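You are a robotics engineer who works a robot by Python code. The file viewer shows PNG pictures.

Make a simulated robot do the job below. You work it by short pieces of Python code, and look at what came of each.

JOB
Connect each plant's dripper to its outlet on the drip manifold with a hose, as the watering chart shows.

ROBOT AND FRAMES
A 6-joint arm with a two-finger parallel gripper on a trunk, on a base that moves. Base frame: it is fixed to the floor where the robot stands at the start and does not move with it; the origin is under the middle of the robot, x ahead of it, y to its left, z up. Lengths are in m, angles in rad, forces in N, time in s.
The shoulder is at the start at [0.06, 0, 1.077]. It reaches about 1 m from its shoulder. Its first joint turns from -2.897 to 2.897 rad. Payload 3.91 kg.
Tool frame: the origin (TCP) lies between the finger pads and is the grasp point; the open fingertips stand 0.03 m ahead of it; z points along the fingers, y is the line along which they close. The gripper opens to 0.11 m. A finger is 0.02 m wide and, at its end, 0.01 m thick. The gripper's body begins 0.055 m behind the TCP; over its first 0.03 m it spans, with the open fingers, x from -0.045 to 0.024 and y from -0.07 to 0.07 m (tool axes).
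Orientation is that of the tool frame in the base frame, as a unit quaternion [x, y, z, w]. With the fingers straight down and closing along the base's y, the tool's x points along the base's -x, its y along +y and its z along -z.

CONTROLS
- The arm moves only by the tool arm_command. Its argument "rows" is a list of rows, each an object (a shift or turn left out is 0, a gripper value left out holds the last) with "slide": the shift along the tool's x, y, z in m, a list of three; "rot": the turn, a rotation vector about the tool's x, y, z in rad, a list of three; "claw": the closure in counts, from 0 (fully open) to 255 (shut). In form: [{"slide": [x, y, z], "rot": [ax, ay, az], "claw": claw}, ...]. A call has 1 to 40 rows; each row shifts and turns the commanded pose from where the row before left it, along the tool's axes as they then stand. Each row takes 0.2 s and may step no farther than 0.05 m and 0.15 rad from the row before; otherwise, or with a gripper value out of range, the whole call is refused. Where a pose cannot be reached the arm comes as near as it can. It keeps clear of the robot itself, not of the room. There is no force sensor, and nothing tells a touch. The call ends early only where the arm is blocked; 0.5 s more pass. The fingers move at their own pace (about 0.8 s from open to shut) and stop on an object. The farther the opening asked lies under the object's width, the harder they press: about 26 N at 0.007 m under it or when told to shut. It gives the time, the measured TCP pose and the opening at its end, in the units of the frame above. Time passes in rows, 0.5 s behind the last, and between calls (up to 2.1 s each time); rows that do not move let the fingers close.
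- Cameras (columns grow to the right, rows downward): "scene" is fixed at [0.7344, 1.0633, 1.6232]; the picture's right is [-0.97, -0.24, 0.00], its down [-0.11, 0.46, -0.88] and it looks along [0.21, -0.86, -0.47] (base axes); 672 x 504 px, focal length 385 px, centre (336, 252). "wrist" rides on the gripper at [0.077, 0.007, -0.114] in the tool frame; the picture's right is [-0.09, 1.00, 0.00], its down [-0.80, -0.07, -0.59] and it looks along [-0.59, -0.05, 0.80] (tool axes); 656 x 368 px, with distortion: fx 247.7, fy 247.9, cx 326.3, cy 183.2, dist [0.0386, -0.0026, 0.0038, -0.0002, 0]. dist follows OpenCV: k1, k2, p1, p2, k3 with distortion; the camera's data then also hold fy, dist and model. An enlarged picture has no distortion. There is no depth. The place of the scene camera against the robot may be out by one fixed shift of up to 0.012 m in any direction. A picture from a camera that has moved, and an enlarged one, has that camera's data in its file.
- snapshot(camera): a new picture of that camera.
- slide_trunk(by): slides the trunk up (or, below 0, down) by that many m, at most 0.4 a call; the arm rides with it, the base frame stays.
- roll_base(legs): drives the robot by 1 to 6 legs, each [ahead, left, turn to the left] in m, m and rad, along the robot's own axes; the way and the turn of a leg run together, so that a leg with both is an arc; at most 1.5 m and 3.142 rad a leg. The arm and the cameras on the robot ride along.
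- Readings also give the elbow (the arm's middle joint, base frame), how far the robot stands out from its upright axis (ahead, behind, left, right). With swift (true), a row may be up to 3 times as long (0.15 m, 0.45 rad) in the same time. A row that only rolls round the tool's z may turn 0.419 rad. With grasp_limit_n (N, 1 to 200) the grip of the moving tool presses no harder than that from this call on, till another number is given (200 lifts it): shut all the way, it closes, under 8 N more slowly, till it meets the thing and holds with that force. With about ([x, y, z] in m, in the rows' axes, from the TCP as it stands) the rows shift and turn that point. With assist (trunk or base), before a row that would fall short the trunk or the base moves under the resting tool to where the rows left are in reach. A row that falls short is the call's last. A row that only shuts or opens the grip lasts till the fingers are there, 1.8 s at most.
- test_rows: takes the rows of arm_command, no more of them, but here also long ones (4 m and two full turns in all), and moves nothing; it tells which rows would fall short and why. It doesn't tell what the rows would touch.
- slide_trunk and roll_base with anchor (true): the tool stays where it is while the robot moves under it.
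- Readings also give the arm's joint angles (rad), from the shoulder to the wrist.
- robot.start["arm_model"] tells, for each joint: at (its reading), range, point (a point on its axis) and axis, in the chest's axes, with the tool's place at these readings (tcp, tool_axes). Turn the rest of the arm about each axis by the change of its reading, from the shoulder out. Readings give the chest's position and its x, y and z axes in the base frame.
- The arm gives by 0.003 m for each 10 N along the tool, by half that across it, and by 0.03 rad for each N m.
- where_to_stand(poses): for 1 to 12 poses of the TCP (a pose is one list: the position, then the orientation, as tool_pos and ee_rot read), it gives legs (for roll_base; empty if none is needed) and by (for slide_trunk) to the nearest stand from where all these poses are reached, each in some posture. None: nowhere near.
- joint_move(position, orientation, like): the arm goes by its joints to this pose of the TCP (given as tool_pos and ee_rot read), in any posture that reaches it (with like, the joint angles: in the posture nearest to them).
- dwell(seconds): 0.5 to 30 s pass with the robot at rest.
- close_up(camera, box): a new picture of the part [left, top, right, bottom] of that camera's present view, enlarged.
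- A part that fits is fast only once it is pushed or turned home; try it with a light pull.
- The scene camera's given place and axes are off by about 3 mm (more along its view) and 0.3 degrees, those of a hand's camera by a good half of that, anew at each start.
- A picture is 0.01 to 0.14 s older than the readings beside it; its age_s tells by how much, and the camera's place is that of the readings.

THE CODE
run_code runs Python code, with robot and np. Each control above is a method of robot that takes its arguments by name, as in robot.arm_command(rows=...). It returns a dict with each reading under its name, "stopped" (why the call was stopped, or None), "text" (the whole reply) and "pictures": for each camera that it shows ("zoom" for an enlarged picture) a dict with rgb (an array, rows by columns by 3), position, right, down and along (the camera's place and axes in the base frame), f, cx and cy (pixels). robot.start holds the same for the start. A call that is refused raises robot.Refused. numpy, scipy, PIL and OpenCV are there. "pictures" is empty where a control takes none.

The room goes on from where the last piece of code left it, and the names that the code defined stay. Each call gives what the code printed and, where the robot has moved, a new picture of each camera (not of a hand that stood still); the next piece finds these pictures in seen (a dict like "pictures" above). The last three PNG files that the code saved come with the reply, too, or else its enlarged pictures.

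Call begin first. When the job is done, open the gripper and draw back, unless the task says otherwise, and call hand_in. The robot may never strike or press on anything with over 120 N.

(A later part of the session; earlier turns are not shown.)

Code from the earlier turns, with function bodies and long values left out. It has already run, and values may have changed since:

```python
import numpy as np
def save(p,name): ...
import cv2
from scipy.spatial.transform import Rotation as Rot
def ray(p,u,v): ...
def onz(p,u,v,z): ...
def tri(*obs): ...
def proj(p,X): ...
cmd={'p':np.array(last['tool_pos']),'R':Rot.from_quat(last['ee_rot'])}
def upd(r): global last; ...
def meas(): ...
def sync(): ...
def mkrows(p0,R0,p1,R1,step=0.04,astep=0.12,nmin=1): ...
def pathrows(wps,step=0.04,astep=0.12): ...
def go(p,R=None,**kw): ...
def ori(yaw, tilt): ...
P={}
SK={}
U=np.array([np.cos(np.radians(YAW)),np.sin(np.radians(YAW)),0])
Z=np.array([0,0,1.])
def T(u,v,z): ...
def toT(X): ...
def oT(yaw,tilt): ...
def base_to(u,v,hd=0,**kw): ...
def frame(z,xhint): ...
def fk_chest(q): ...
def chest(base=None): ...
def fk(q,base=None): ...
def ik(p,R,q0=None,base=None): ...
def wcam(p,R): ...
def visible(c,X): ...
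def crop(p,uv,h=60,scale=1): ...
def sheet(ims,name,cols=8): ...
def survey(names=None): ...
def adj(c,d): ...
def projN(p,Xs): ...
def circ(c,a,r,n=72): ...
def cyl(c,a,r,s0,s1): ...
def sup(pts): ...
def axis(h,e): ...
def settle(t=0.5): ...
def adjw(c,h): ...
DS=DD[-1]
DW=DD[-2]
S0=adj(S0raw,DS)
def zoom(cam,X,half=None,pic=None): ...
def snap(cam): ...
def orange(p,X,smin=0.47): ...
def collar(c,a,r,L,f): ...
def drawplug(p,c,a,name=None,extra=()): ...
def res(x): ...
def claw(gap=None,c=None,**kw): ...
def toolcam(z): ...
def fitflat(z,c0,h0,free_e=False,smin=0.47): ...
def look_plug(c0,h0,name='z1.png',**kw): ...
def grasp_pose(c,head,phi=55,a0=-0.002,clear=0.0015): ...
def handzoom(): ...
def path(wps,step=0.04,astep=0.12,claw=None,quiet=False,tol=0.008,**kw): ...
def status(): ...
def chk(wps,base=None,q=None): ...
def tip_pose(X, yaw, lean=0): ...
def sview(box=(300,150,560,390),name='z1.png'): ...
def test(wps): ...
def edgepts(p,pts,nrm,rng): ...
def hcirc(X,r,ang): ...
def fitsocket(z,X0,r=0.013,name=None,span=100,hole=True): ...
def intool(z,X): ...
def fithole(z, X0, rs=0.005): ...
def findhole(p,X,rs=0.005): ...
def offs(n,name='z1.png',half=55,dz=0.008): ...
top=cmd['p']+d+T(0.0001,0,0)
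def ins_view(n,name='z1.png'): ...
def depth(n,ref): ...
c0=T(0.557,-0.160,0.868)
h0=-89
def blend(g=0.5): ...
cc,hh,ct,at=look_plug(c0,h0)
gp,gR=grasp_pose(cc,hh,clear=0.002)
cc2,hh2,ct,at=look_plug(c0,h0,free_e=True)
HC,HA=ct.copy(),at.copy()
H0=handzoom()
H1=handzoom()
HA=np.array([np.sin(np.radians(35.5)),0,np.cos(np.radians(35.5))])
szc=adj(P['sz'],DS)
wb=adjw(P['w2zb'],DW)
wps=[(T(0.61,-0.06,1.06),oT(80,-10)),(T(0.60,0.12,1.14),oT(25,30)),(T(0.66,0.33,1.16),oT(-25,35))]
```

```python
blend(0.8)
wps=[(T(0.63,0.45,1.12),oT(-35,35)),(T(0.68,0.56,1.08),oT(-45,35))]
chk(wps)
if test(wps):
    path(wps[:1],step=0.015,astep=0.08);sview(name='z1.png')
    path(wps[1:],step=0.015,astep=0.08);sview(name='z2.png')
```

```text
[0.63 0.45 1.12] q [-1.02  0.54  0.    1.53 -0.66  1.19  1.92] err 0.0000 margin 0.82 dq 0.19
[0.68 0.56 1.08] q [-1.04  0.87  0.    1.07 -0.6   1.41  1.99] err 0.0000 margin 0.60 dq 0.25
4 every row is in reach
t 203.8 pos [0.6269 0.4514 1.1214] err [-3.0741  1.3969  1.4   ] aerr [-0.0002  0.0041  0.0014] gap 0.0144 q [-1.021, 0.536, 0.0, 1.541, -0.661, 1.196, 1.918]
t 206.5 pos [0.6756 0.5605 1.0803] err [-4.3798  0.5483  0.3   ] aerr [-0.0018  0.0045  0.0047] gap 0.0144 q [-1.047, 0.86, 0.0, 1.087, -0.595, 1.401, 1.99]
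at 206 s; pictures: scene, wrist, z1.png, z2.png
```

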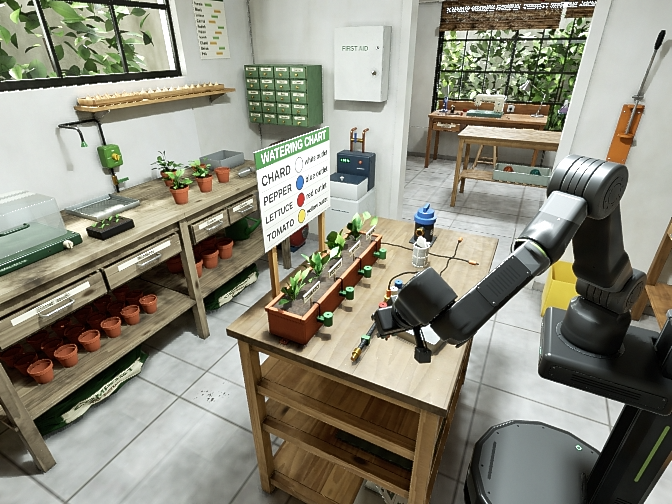

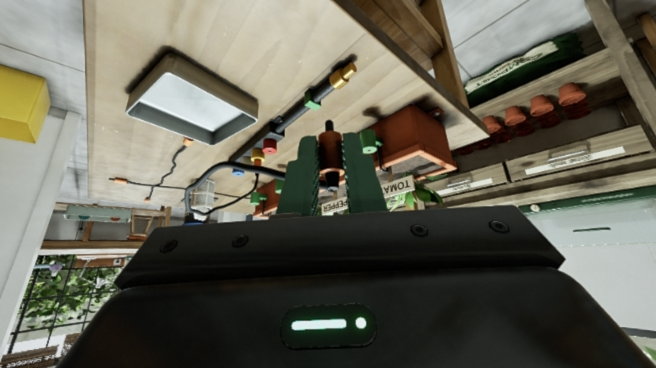

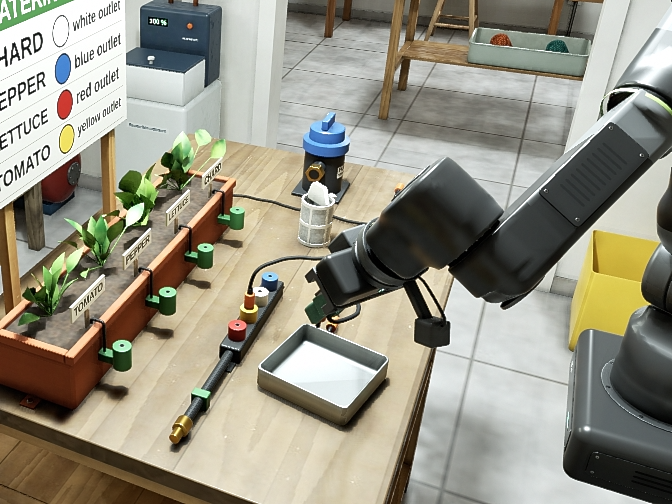

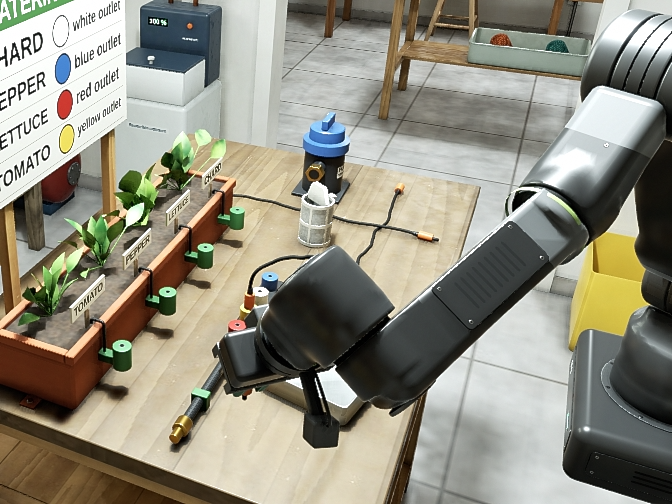

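```python
blend(0.5)
wps=[(T(0.82,0.49,1.06),oT(-45,35)),tip_pose(SK['tomato']+Z*0.03,-45)]
if test(wps):
    path(wps,step=0.015,astep=0.08);settle();blend(0.5)
    sview((260,220,480,400),'z2.png')
    d=offs('tomato',half=62,dz=0.015)
    save(zoom('scene',SK['tomato']+Z*0.02),'z3.png')
```

```text
4 every row is in reach
t 211.3 pos [0.9019 0.424  1.0113] err [-0.3652  1.528   0.7693] aerr [-0.001   0.0013 -0.0039] gap 0.0144 q [-0.649, 1.1, 0.0, 0.838, -0.663, 1.199, 1.682]
hole - tip (mm) [  1.585   -1.0907 -30.6389] fit 0.25 vs map [-0.377  -0.2475  0.8604]
at 212 s; pictures: scene, wrist, z2.png, z1.png, z3.png
```

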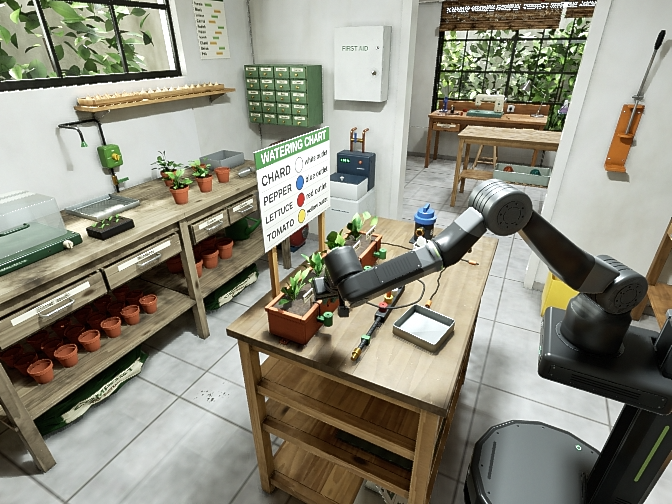

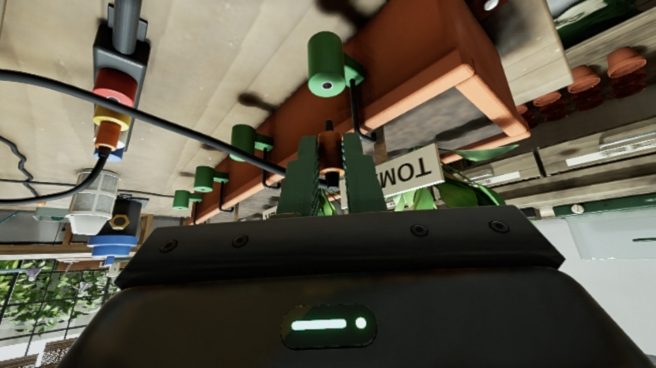

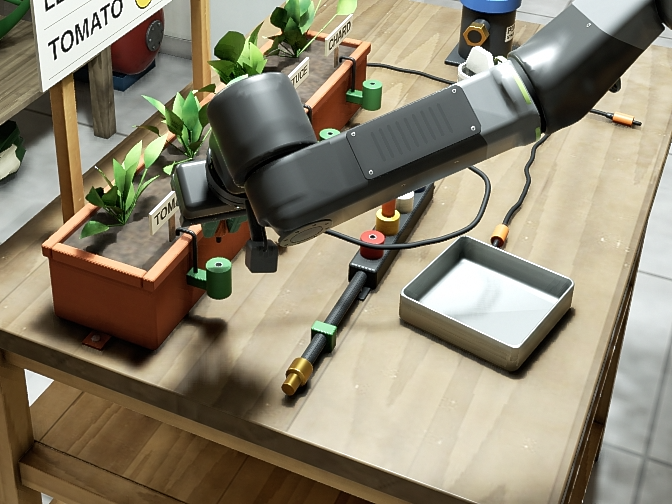

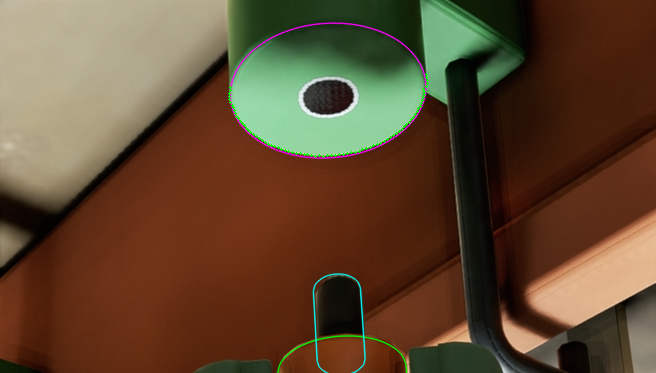

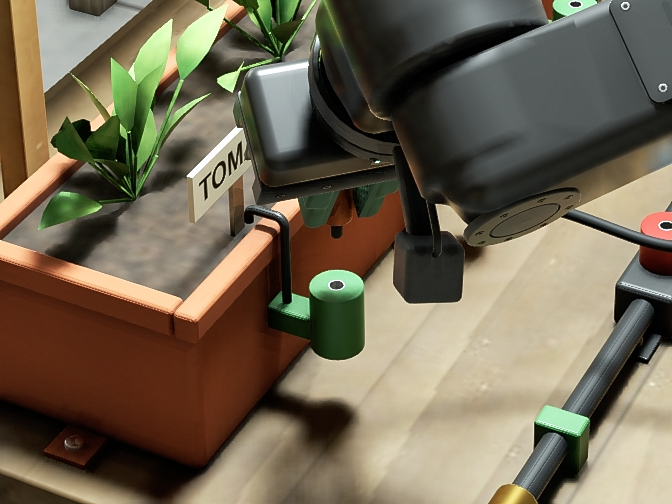

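```python
def approach(n,d):
    global top
    go(cmd['p']+d+Z*0.010,step=0.006,quiet=True);settle()
    d=offs(n,'z1.png');top=cmd['p']+d
    return d
def enter(n,to=0.005,name='z2.png'):
    go(top+Z*0.003,step=0.003,quiet=True)
    go(top-Z*to,step=0.0015);settle();ins_view(n,name)
d=approach('tomato',d)
if np.linalg.norm(d[:2])<0.002:
    enter('tomato');save(zoom('scene',SK['tomato']),'z3.png')
```

```text
hole - tip (mm) [  0.4382  -0.0801 -10.7252] fit 0.24 vs map [ 0.6711 -0.645  -0.3478]
t 217.2 pos [0.9023 0.4208 0.9758] err [-1.8382 -1.2132  1.1487] aerr [-0.0015  0.0055 -0.0053] gap 0.0144 q [-0.646, 1.141, 0.0, 0.855, -0.681, 1.15, 1.721]
at 218 s; pictures: scene, wrist, z1.png, z2.png, z3.png
```

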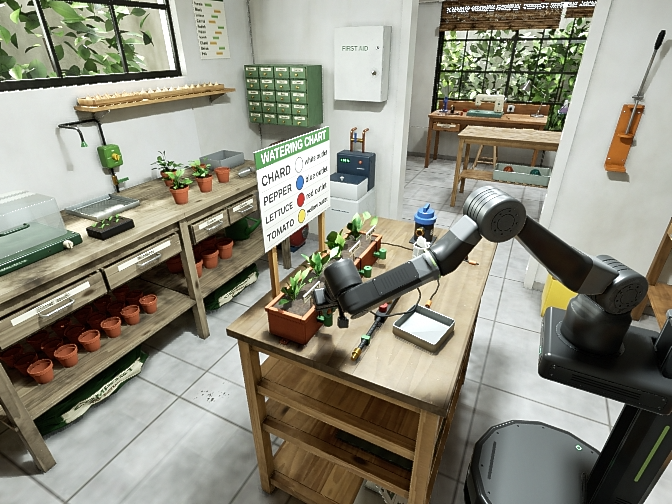

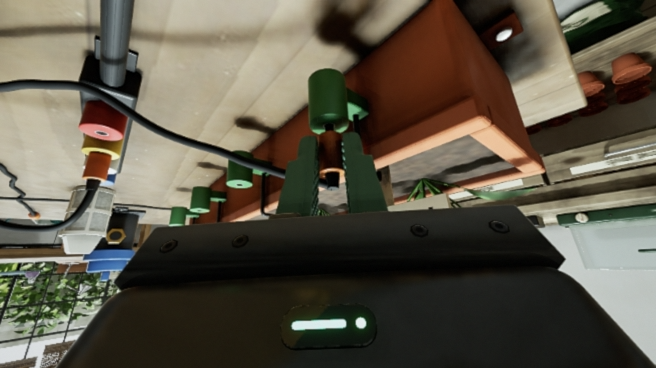

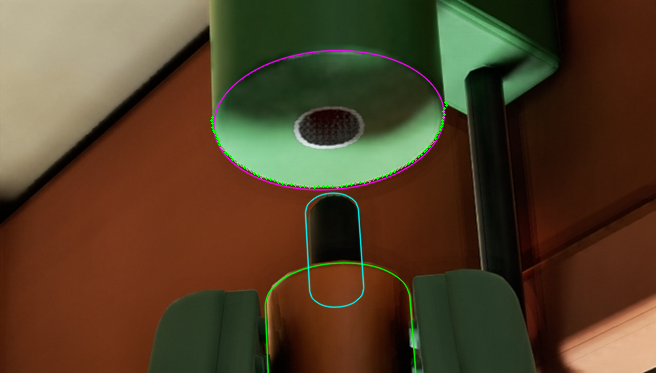

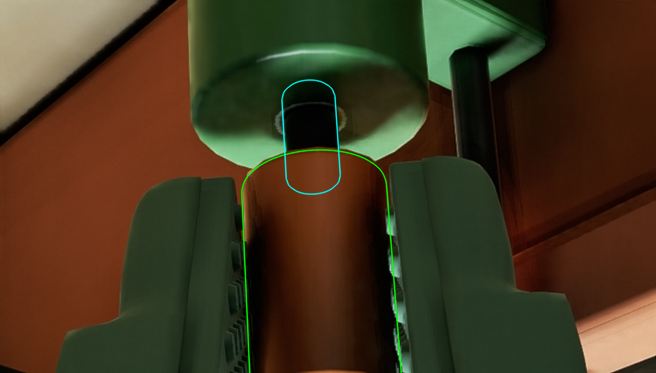

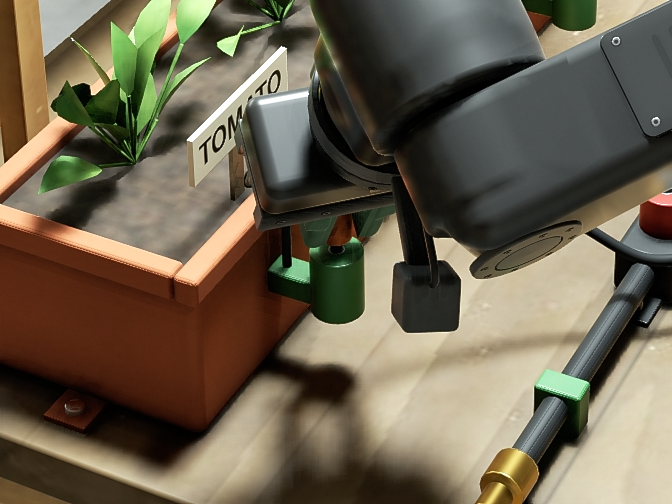

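```python
def home(n,steps=(0.012,0.016,0.019,0.013,0.0105,0.013),name='z1.png'):
    ims=[]
    for dd in steps:
        go(top-Z*dd,step=0.001,quiet=True,tol=0.012);settle()
        z=adjw(robot.close_up(camera='wrist',box=[274,96,384,158])['pictures']['zoom'],DW)
        im=drawplug(toolcam(z),HC,HA)[:,170:490].copy()
        for y in range(0,370,20): cv2.line(im,(0,y),(12,y),(255,255,255),1)
        cv2.putText(im,'%.1f'%(dd*1000),(15,20),0,0.6,(255,255,255),2);ims.append(im)
        print(dd,'lag mm',round((meas()[0]-cmd['p'])[2]*1000,1))
    sheet(ims,name,3)
home('tomato')
```

```text
0.012 lag mm 3.9
0.016 lag mm 3.7
0.019 lag mm 6.4
0.013 lag mm 0.6
0.0105 lag mm -1.8
0.013 lag mm 0.6
at 228 s; pictures: scene, wrist, z1.png
```

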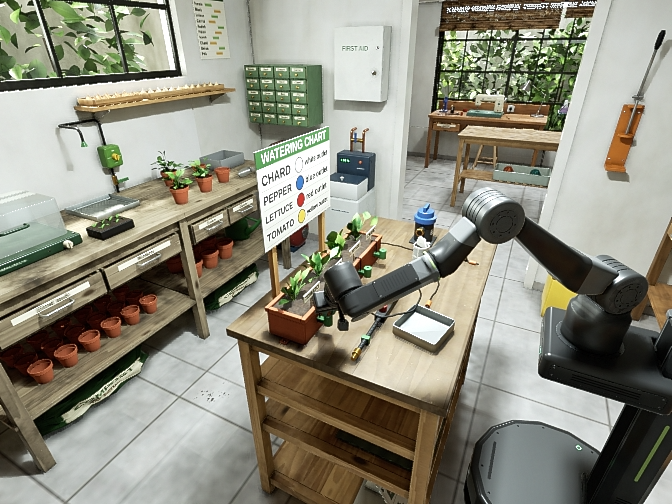

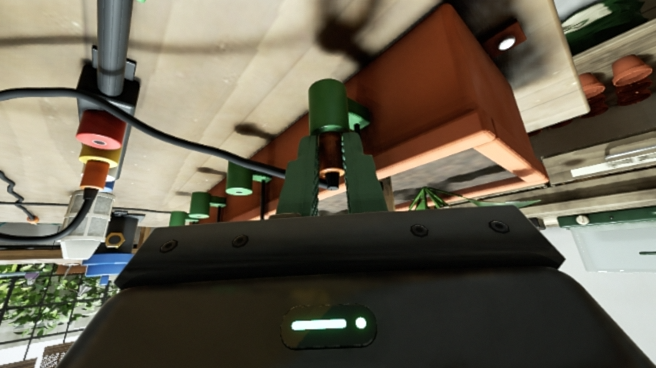

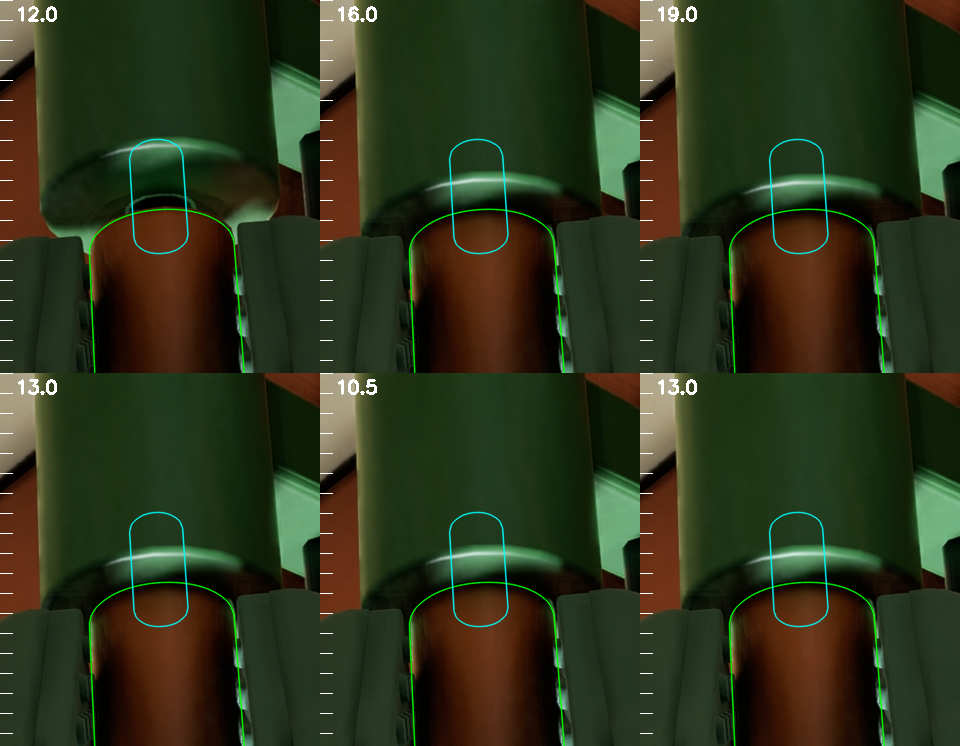

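```python
def release(n,gap=0.034):
    claw(gap)
    go(cmd['p']+cmd['R'].apply([0.010,0,-0.03]),step=0.008,quiet=True);settle()
    save(zoom('wrist',SK[n]+Z*0.012),'z3.png')
release('tomato')
wps=[(cmd['p']+T(-0.03,0.03,0.1),None),(T(0.78,0.3,1.22),oT(-10,10)),(T(0.74,0.1,1.22),oT(0,0))]
if test(wps): path(wps,step=0.03);settle();blend(0.6);sview((260,190,520,400),name='z1.png')
```

```text
gap 0.0336 None
8 every row is in reach
t 235.3 pos [0.7397 0.0986 1.2201] err [-0.3264 -1.3821  0.1   ] aerr [0.0042 0.0015 0.0005] gap 0.0338 q [-0.072, 0.456, 0.0, 1.141, 0.003, 1.545, 0.068]
at 236 s; pictures: scene, wrist, z3.png, z1.png
```

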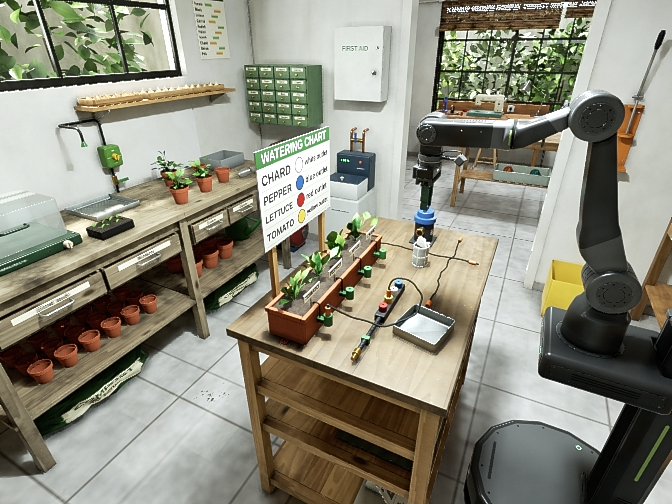

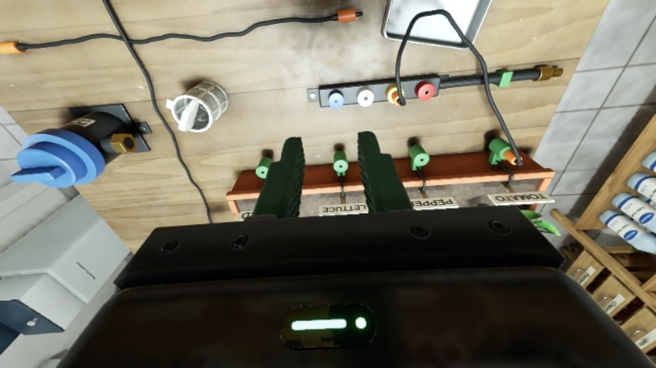

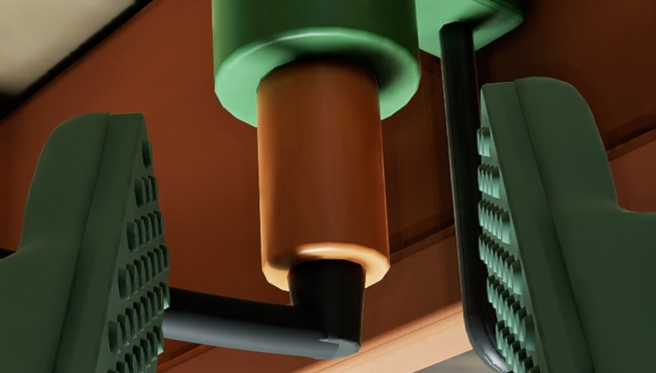

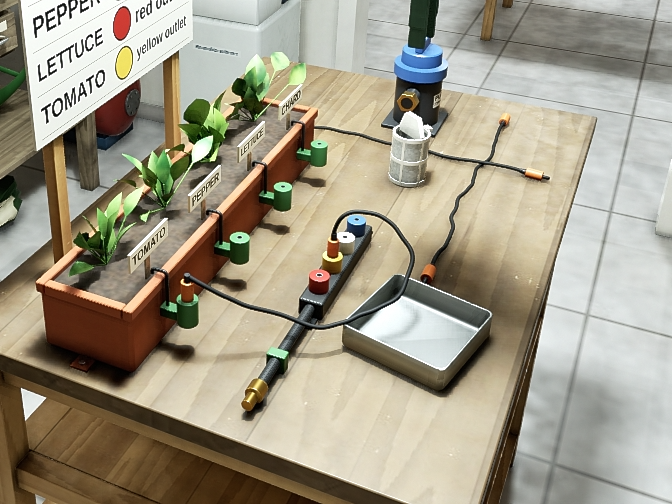

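```python
for n,(a,b) in dict(doorR=(527,287),binL=(541,316),binR=(600,333),doorL=(402,216)).items(): print(n,toT(onz(S0,a,b,0)))
w=P['w3']
for a,b in ((175,153),(188,170),(160,153),(250,213)): print(toT(onz(w,a,b,0)))
w=adjw(P['w5'],DW)
for n,(a,b,z) in dict(basket=(356,102,.862),baskettop=(360,116,.945),pumptop=(242,158,1.0),pumpb1=(230,110,.865),pumpb2=(275,108,.865),h2r=(196,59,.869),h2l=(513,24,.869)).items(): print(n,toT(onz(w,a,b,z)))
S1=snap('scene');BASK0=zoom('scene',T(0.775,-0.11,0.9));TRAY0=zoom('scene',T(0.68,0.28,0.88))
save(BASK0,'z1.png');save(TRAY0,'z2.png')
```

```text
doorR [ 0.3107 -1.6457  0.    ]
binL [ 0.2031 -1.2998  0.    ]
binR [-0.1385 -1.2738  0.    ]
doorL [ 1.6057 -2.5603  0.    ]
[ 1.3953 -1.605   0.    ]
[ 1.5629 -1.6326  0.    ]
[ 1.3628 -1.7029  0.    ]
[ 2.2015 -1.4694  0.    ]
basket [ 0.7921 -0.123   0.862 ]
baskettop [ 0.7886 -0.1238  0.945 ]
pumptop [ 0.8224 -0.3269  1.    ]
pumpb1 [ 0.7855 -0.3783  0.865 ]
pumpb2 [ 0.789  -0.2868  0.865 ]
h2r [ 0.6893 -0.4061  0.869 ]
h2l [0.6866 0.1326 0.869 ]
at 236 s; pictures: z1.png, z2.png
```

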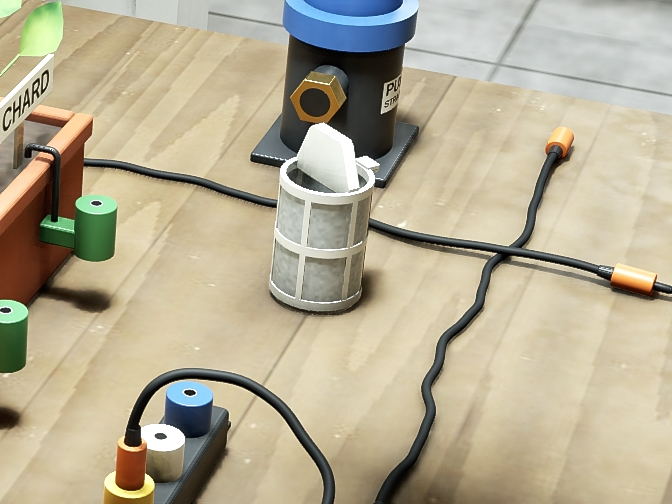

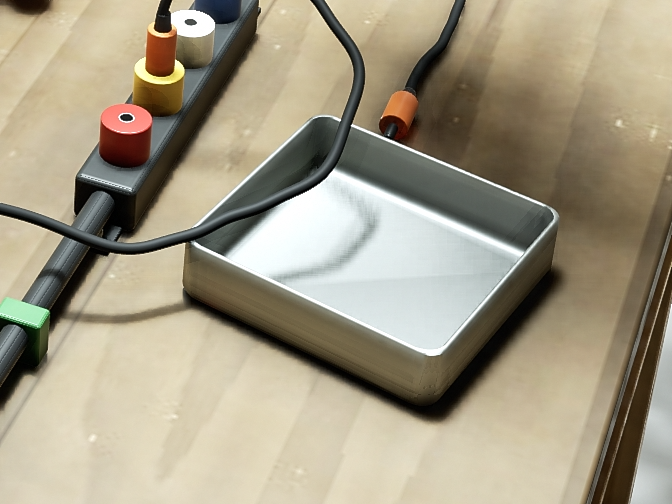

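```python
c0=T(0.603,-0.213,0.869);h0=180
gp,gR=grasp_pose(c0,h0,phi=10,a0=-0.010)
wps=[(gp+Z*0.15,gR),(gp+Z*0.04,gR)]
if test(wps):
    path(wps,step=0.03,claw=160);settle();blend(0.6)
    cc,hh,ct,at=look_plug(c0,h0,free_e=True)
    save(zoom('scene',c0),'z2.png')
```

```text
6 every row is in reach
t 240.3 pos [ 0.6095 -0.2125  0.9313] err [ 1.1703  0.4676 -2.4807] aerr [0.0044 0.0003 0.0012] gap 0.0405 q [0.571, 0.84, 0.0, 1.445, -0.108, 1.009, -0.51]
plug [ 0.604  -0.2154  0.8694] head 177.3 el -2.7 rms 0.8 | by cmd [ 0.6042 -0.2158  0.8705] 177.3 | tool [-5.9591 -3.2734 61.659 ] [0.9744 0.0472 0.22  ]
at 241 s; pictures: scene, wrist, z1.png, z2.png
```

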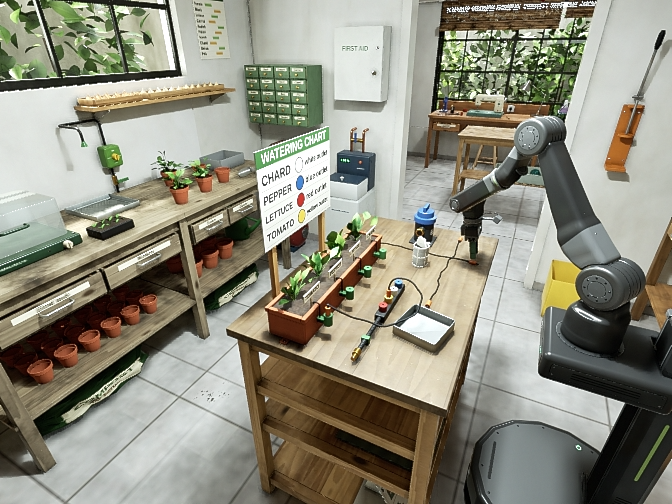

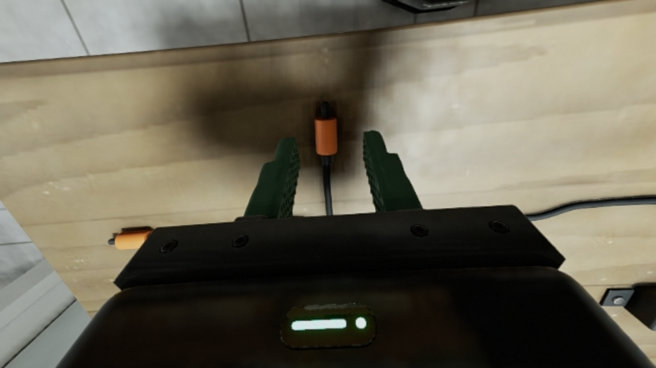

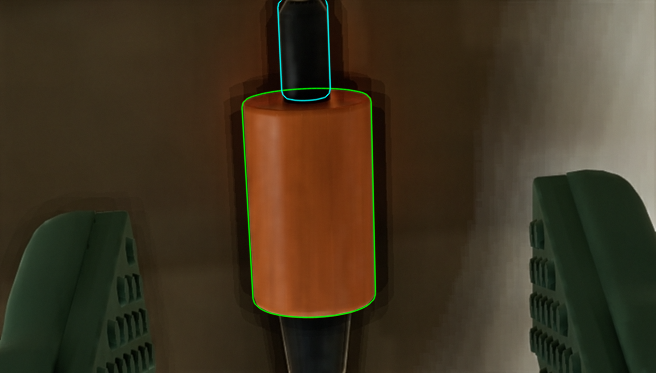

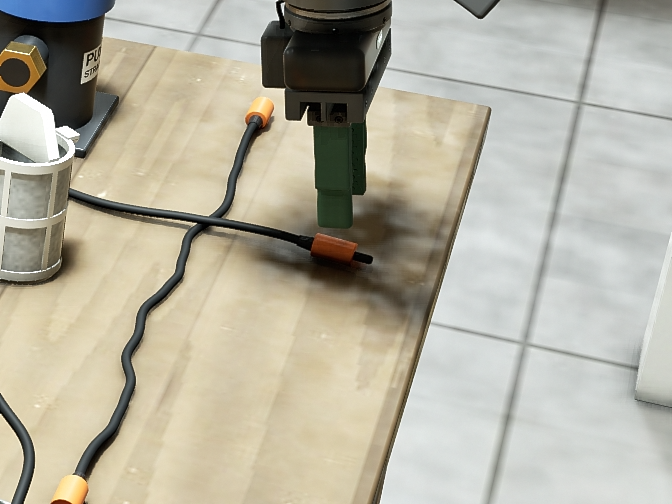

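```python
cc[2]=0.869
gp,gR=grasp_pose(cc,hh,phi=10,a0=-0.010,clear=0.002)
go(gp+Z*0.02,gR,step=0.01,quiet=True);go(gp,gR,step=0.007);settle()
claw(0.022);claw(c=255)
go(gp+Z*0.1+U*0.02,step=0.015);sview((330,150,590,380),'z1.png')
go(T(0.66,-0.225,1.2),step=0.015);sview((330,100,590,330),'z2.png')
```

```text
t 242.6 pos [ 0.6093 -0.2158  0.8936] err [-0.2681  0.252  -0.6807] aerr [ 0.0017 -0.0009 -0.0044] gap 0.0405 q [0.576, 0.909, 0.0, 1.445, -0.11, 0.939, -0.459]
gap 0.0217 None
gap 0.0147 None
t 246.4 pos [ 0.6291 -0.2152  0.9945] err [-0.3906  0.8385  0.2193] aerr [ 0.0006  0.0032 -0.0002] gap 0.0147 q [0.555, 0.77, 0.0, 1.346, -0.091, 1.182, -0.468]
t 249.7 pos [ 0.6592 -0.2238  1.2023] err [-0.7509  1.1618  2.3   ] aerr [ 0.0042  0.0007 -0.0026] gap 0.0147 q [0.543, 0.644, 0.0, 0.934, -0.084, 1.717, -0.503]
at 250 s; pictures: scene, wrist, z1.png, z2.png
```

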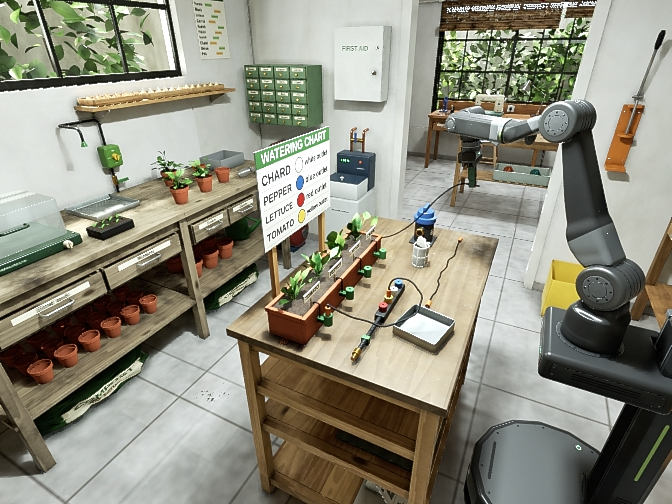

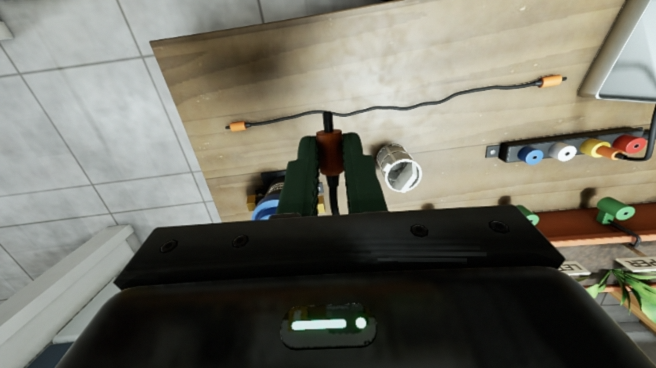

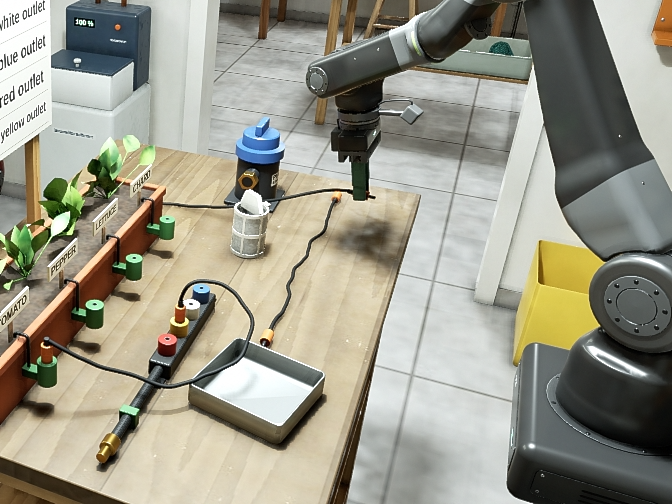

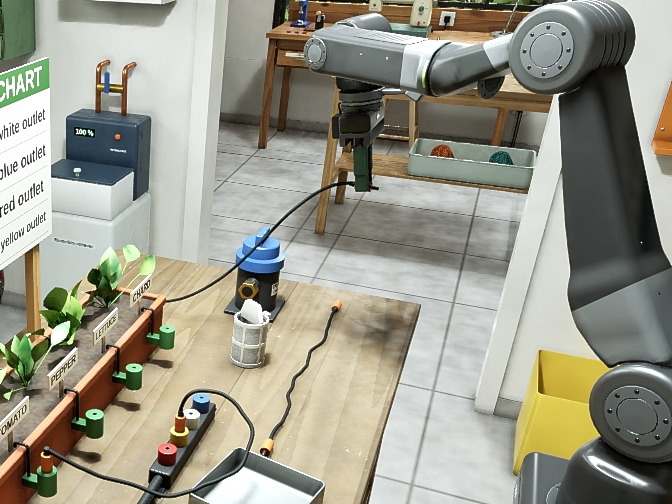

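```python
wps=[(T(0.68,-0.225,1.33),oT(-2,8)),(T(0.66,-0.22,1.43),oT(-2,18))]
chk(wps+[(T(0.58,-0.2,1.47),oT(0,20))])
if test(wps):
    path(wps[:1],step=0.012);sview((330,60,620,330),'z1.png')
    path(wps[1:],step=0.01);settle(1.5);sview((330,60,620,330),'z2.png')
```

```text
[ 0.68  -0.225  1.33 ] q [ 0.58  0.55  0.    0.69  0.07  1.78 -0.53] err 0.0000 margin 0.23 dq 0.14
[ 0.66 -0.22  1.43] q [ 0.63  0.5   0.    0.49  0.18  1.88 -0.52] err 0.0000 margin 0.12 dq 0.20
[ 0.58 -0.2   1.47] q [ 0.72  0.34  0.    0.59  0.24  1.93 -0.6 ] err 0.0000 margin 0.07 dq 0.16
4 every row is in reach
t 252.6 pos [ 0.6775 -0.2232  1.3291] err [-2.5223  1.7782 -0.9   ] aerr [-0.0039 -0.0033 -0.006 ] gap 0.0147 q [0.578, 0.546, 0.0, 0.7, 0.072, 1.77, -0.522]
t 255.8 pos [ 0.657  -0.2196  1.4308] err [-2.9549  0.374   0.8   ] aerr [ 0.0003 -0.0019  0.0019] gap 0.0147 q [0.632, 0.497, 0.0, 0.489, 0.185, 1.887, -0.52]
at 259 s; pictures: scene, wrist, z1.png, z2.png
```

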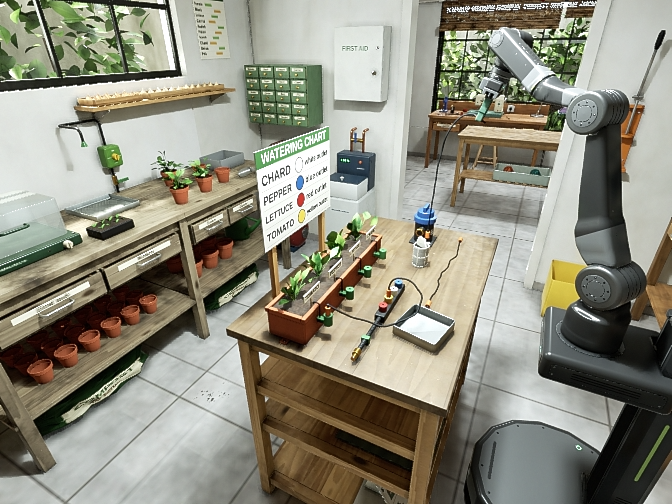

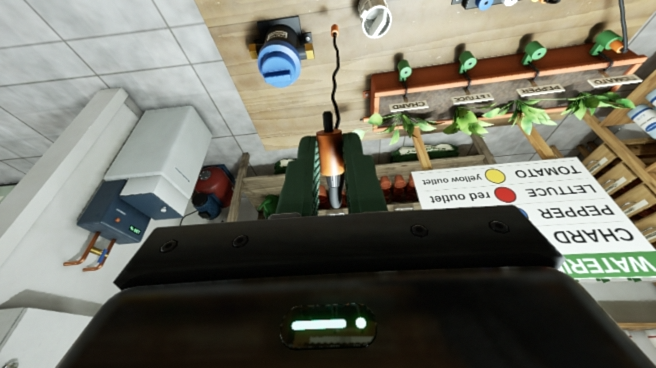

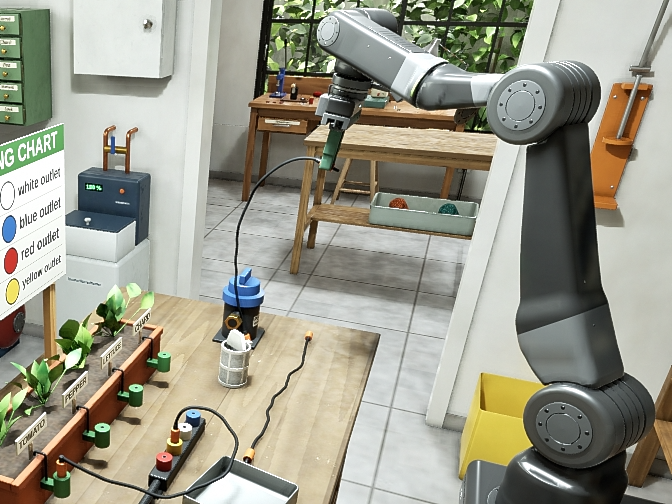

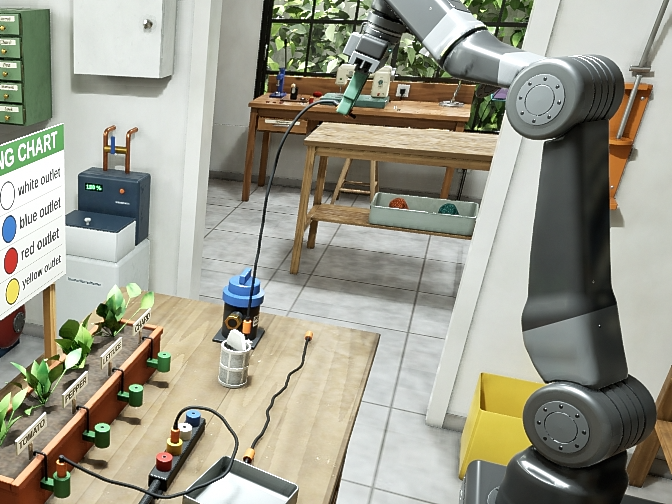

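```python
blend(0.6)
def lean(R,head,deg):
    ax=np.cross(-Z,axis(head,0));return Rot.from_rotvec(ax*np.radians(deg))*R
wps=[(T(0.55,-0.2,1.43),oT(0,18)),(T(0.58,-0.15,1.42),lean(oT(45,0),-30,20)),(T(0.60,0.0,1.41),lean(oT(90,5),-10,22))]
wps2=[(T(0.60,-0.06,1.355),lean(oT(90,0),-10,12)),(T(0.60,-0.2,1.29),lean(oT(90,0),-30,10)),(T(0.60,-0.3,1.17),oT(90,-10)),(T(0.60,-0.36,1.02),oT(90,-10))]
chk(wps+wps2)
if test(wps+wps2):
    path(wps,step=0.015,astep=0.06);settle(1.5);sview((330,60,620,380),'z1.png')
```

```text
[ 0.55 -0.2   1.43] q [ 0.75  0.26  0.    0.8   0.22  1.84 -0.67] err 0.0000 margin 0.17 dq 0.31
[ 0.58 -0.15  1.42] q [ 0.52  0.16  0.    0.98 -0.    1.64 -1.31] err 0.0000 margin 0.21 dq 0.17
[0.6  0.   1.41] q [ 0.22  0.02  0.    1.14  0.1   1.62 -1.78] err 0.0000 margin 0.38 dq 0.17
[ 0.6   -0.06   1.355] q [ 0.33  0.13  0.    1.18  0.03  1.63 -1.89] err 0.0000 margin 0.38 dq 0.11
[ 0.6  -0.2   1.29] q [ 0.6   0.32  0.    1.13  0.01  1.51 -2.17] err 0.0000 margin 0.44 dq 0.15
[ 0.6  -0.3   1.17] q [ 0.69  0.55  0.    1.18 -0.14  1.3  -2.24] err 0.0000 margin 0.61 dq 0.12
[ 0.6  -0.36  1.02] q [ 0.78  0.79  0.    1.22 -0.15  1.   -2.28] err 0.0000 margin 0.73 dq 0.16
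15 every row is in reach
t 267.6 pos [0.5999 0.0016 1.4095] err [-0.0825  1.5929 -0.5   ] aerr [-0.0042 -0.0036 -0.007 ] gap 0.0147 q [0.216, 0.023, 0.0, 1.14, 0.098, 1.607, -1.778]
at 270 s; pictures: scene, wrist, z1.png
```

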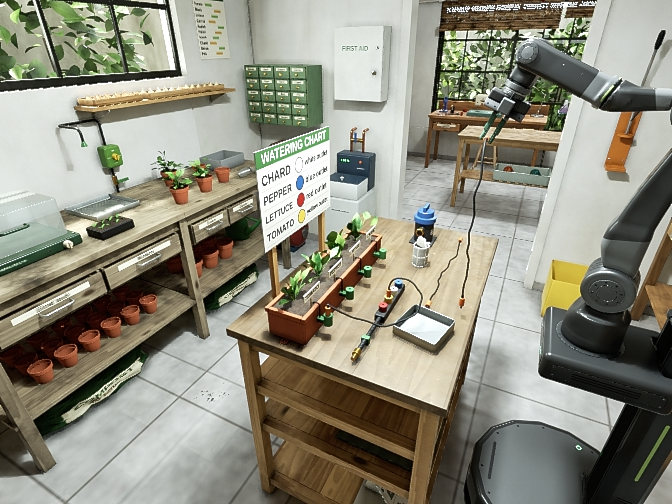

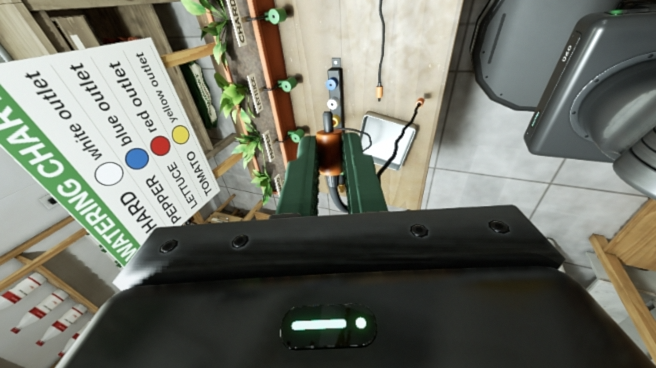

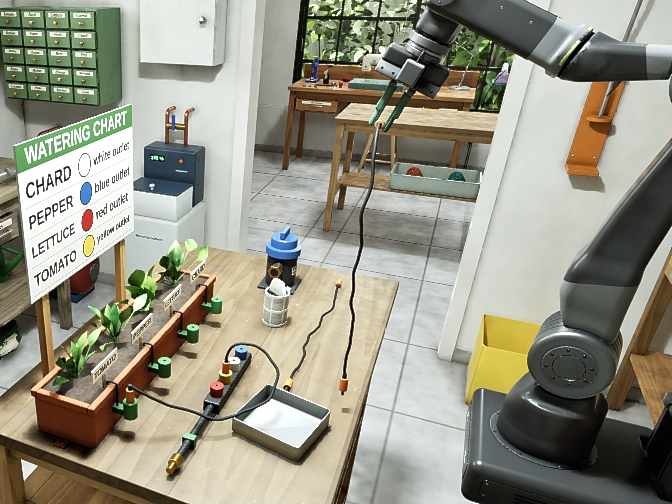

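```python
blend(0.6)
wps2=[(T(0.625,-0.05,1.375),lean(oT(90,0),-10,12)),(T(0.625,-0.14,1.33),lean(oT(90,0),-20,10)),(T(0.62,-0.25,1.26),lean(oT(90,-5),-30,5)),(T(0.615,-0.33,1.15),oT(90,-10)),(T(0.61,-0.37,1.0),oT(90,-10))]
if test(wps2):
    path(wps2[:3],step=0.015,astep=0.06);sview((330,100,620,380),'z1.png')
    path(wps2[3:],step=0.015,astep=0.06);sview((330,150,590,380),'z2.png')
```

```text
9 every row is in reach
t 279.2 pos [ 0.6201 -0.2478  1.262 ] err [0.1258 2.2481 2.    ] aerr [-0.0011  0.0051 -0.0006] gap 0.0147 q [0.623, 0.454, 0.0, 1.051, -0.066, 1.499, -2.194]
t 284.7 pos [ 0.6087 -0.3676  1.0007] err [-1.3083  2.4044  0.7   ] aerr [-0.0021 -0.     -0.0035] gap 0.0147 q [0.773, 0.84, 0.0, 1.199, -0.152, 0.983, -2.267]
at 285 s; pictures: scene, wrist, z1.png, z2.png
```

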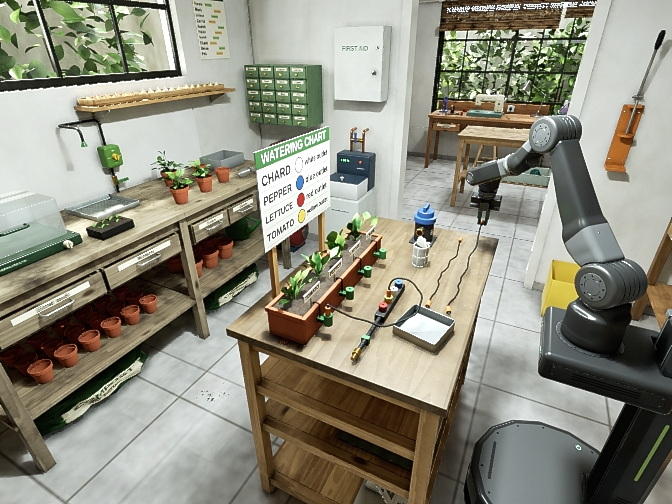

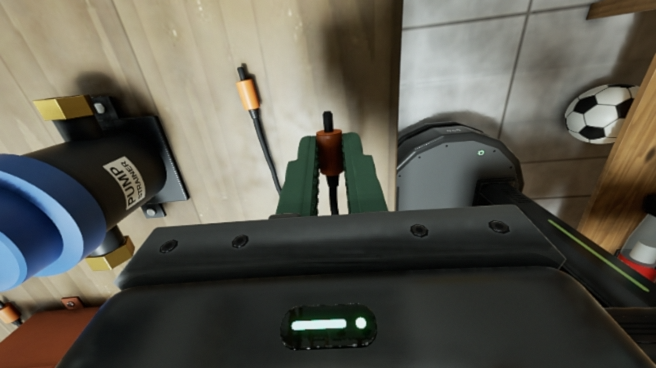

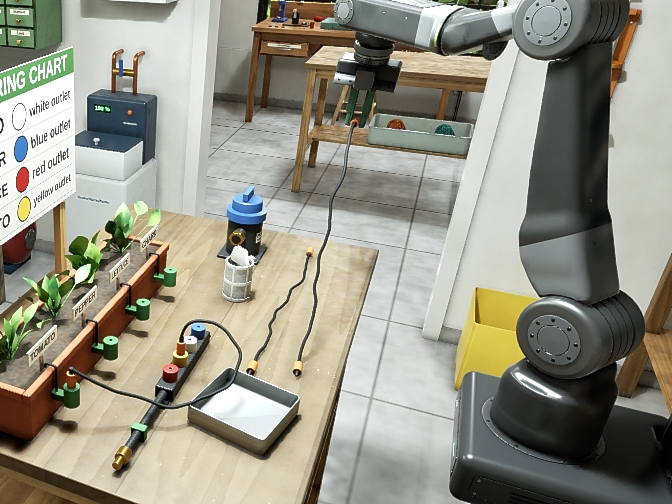

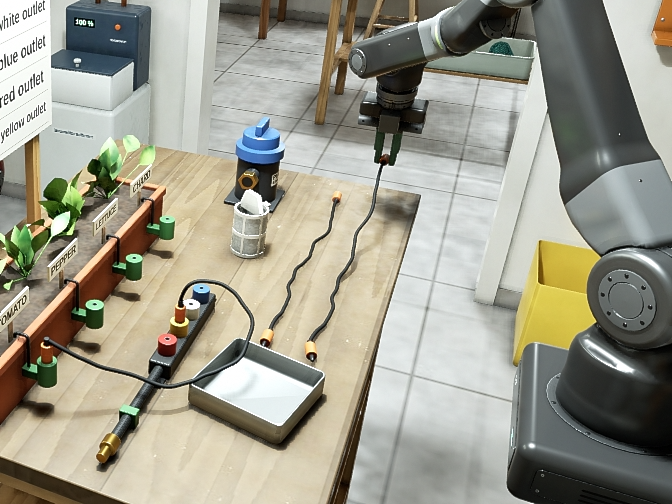

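```python
blend(0.6)
gp,gR=grasp_pose(T(0.607,-0.385,0.869),-90,phi=10,a0=-0.010,clear=0.003)
go(gp+Z*0.02,gR,step=0.015,quiet=True);go(gp,gR,step=0.006)
claw(0.041);go(gp+Z*0.06,step=0.015,quiet=True)
c0=T(0.607,-0.385,0.869);h0=-90
gp,gR=grasp_pose(c0,h0)
wps=[(gp+Z*0.06,gR),(gp+Z*0.025,gR)]
chk(wps)
if test(wps):
    path(wps,step=0.02,astep=0.1);settle();blend(0.7)
    cc,hh,ct,at=look_plug(c0,h0,free_e=True)
```

```text
t 288.0 pos [ 0.6056 -0.3797  0.8937] err [-1.3652 -0.0547 -1.5807] aerr [0.004  0.0028 0.0034] gap 0.0147 q [0.792, 1.009, 0.0, 1.222, -0.173, 0.794, -2.255]
gap 0.0411 None
[ 0.607 -0.364  0.948] q [ 0.76  0.92  0.    1.72 -1.93  0.69 -0.58] err 0.0000 margin 0.93 dq 0.79
[ 0.607 -0.364  0.913] q [ 0.77  0.99  0.    1.71 -2.01  0.71 -0.48] err 0.0000 margin 0.85 dq 0.09
4 every row is in reach
t 292.5 pos [ 0.6063 -0.3636  0.9129] err [-0.6622  0.5379  0.0012] aerr [0.0021 0.0057 0.0049] gap 0.0411 q [0.77, 0.991, 0.0, 1.712, -2.012, 0.705, -0.492]
plug [ 0.6063 -0.383   0.8679] head -89.3 el 2.0 rms 0.66 | by cmd [ 0.6059 -0.3833  0.8677] -89.4 | tool [-25.8268   0.4892  42.0328] [ 0.6032 -0.0069  0.7977]
at 293 s; pictures: scene, wrist, z1.png
```

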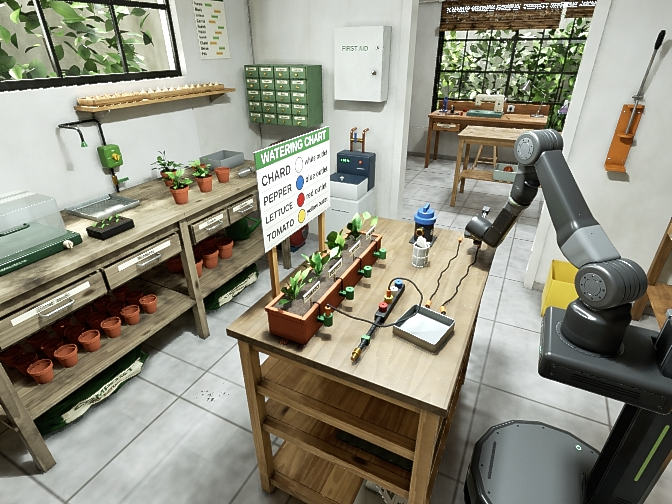

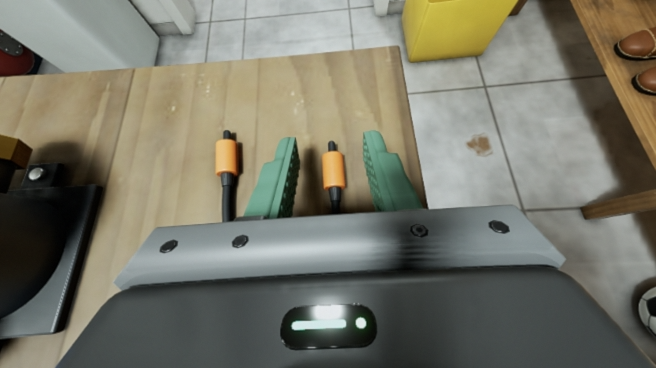

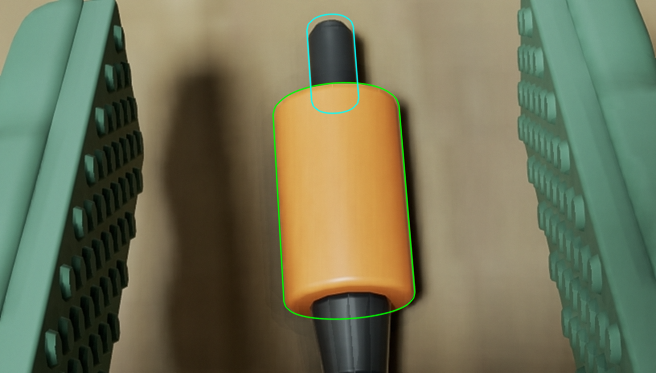

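```python
def do_grasp(cc,hh,c0,phi=55,lift=None):
    global HC,HA
    gp,gR=grasp_pose(cc,hh,phi,clear=0.002)
    go(gp+Z*0.01,gR,step=0.007,quiet=True);go(gp,gR,step=0.005,quiet=True);settle()
    cc2,hh2,ct,at=look_plug(c0,hh,free_e=True)
    up=gR.inv().apply(Z);h=(ct-np.array([-0.01,0,0.03]))@up;print('axis above corner',h)
    if abs(h-0.0065)>0.003 or abs(ct[1])>0.004: raise RuntimeError('off')
    if h<0.006 or abs(ct[1])>0.0007:
        go(cmd['p']-Z*max(0,0.0065-h)+gR.apply([0,ct[1]*0.8,0]),step=0.002,quiet=True);settle()
        cc2,hh2,ct,at=look_plug(c0,hh,free_e=True);print('axis above corner',(ct-np.array([-0.01,0,0.03]))@up)
    claw(0.022);claw(c=255);settle()
    th=np.degrees(np.arctan2(at[0],at[2]))-1.2
    if abs(th-(90-phi))<1.5: th=(th+90-phi)/2
    HC=ct.copy();HC[1]=0;HA=np.array([np.sin(np.radians(th)),0,np.cos(np.radians(th))]);print(HC,th)
    drawplug(toolcam(handzoom()),HC,HA,'z1.png')
    go(cmd['p']+(Z*0.04 if lift is None else lift),step=0.01);settle()
    drawplug(toolcam(handzoom()),HC,HA,'z2.png')
do_grasp(cc,hh,c0)
```

```text
plug [ 0.6056 -0.3844  0.869 ] head -89.4 el 0.7 rms 0.93 | by cmd [ 0.6068 -0.3833  0.8678] -89.0 | tool [-3.9212 -0.8909 28.1172] [ 0.5853 -0.0066  0.811 ]
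axis above corner 0.006059400931404479
plug [ 0.6059 -0.3833  0.8691] head -89.2 el 1.0 rms 0.96 | by cmd [ 0.6071 -0.3842  0.8683] -88.9 | tool [-2.5582 -0.3948 28.3416] [ 0.5885 -0.0072  0.8084]
axis above corner 0.007047171121003647
gap 0.0216 None
gap 0.0143 None
[-0.0026  0.      0.0283] 34.92737143776037
t 299.8 pos [ 0.6063 -0.3625  0.9282] err [-0.1295 -0.0332  1.5504] aerr [ 0.0007 -0.001   0.0021] gap 0.0143 q [0.771, 0.96, 0.0, 1.724, -2.005, 0.691, -0.51]
at 300 s; pictures: scene, wrist, z1.png, z2.png
```

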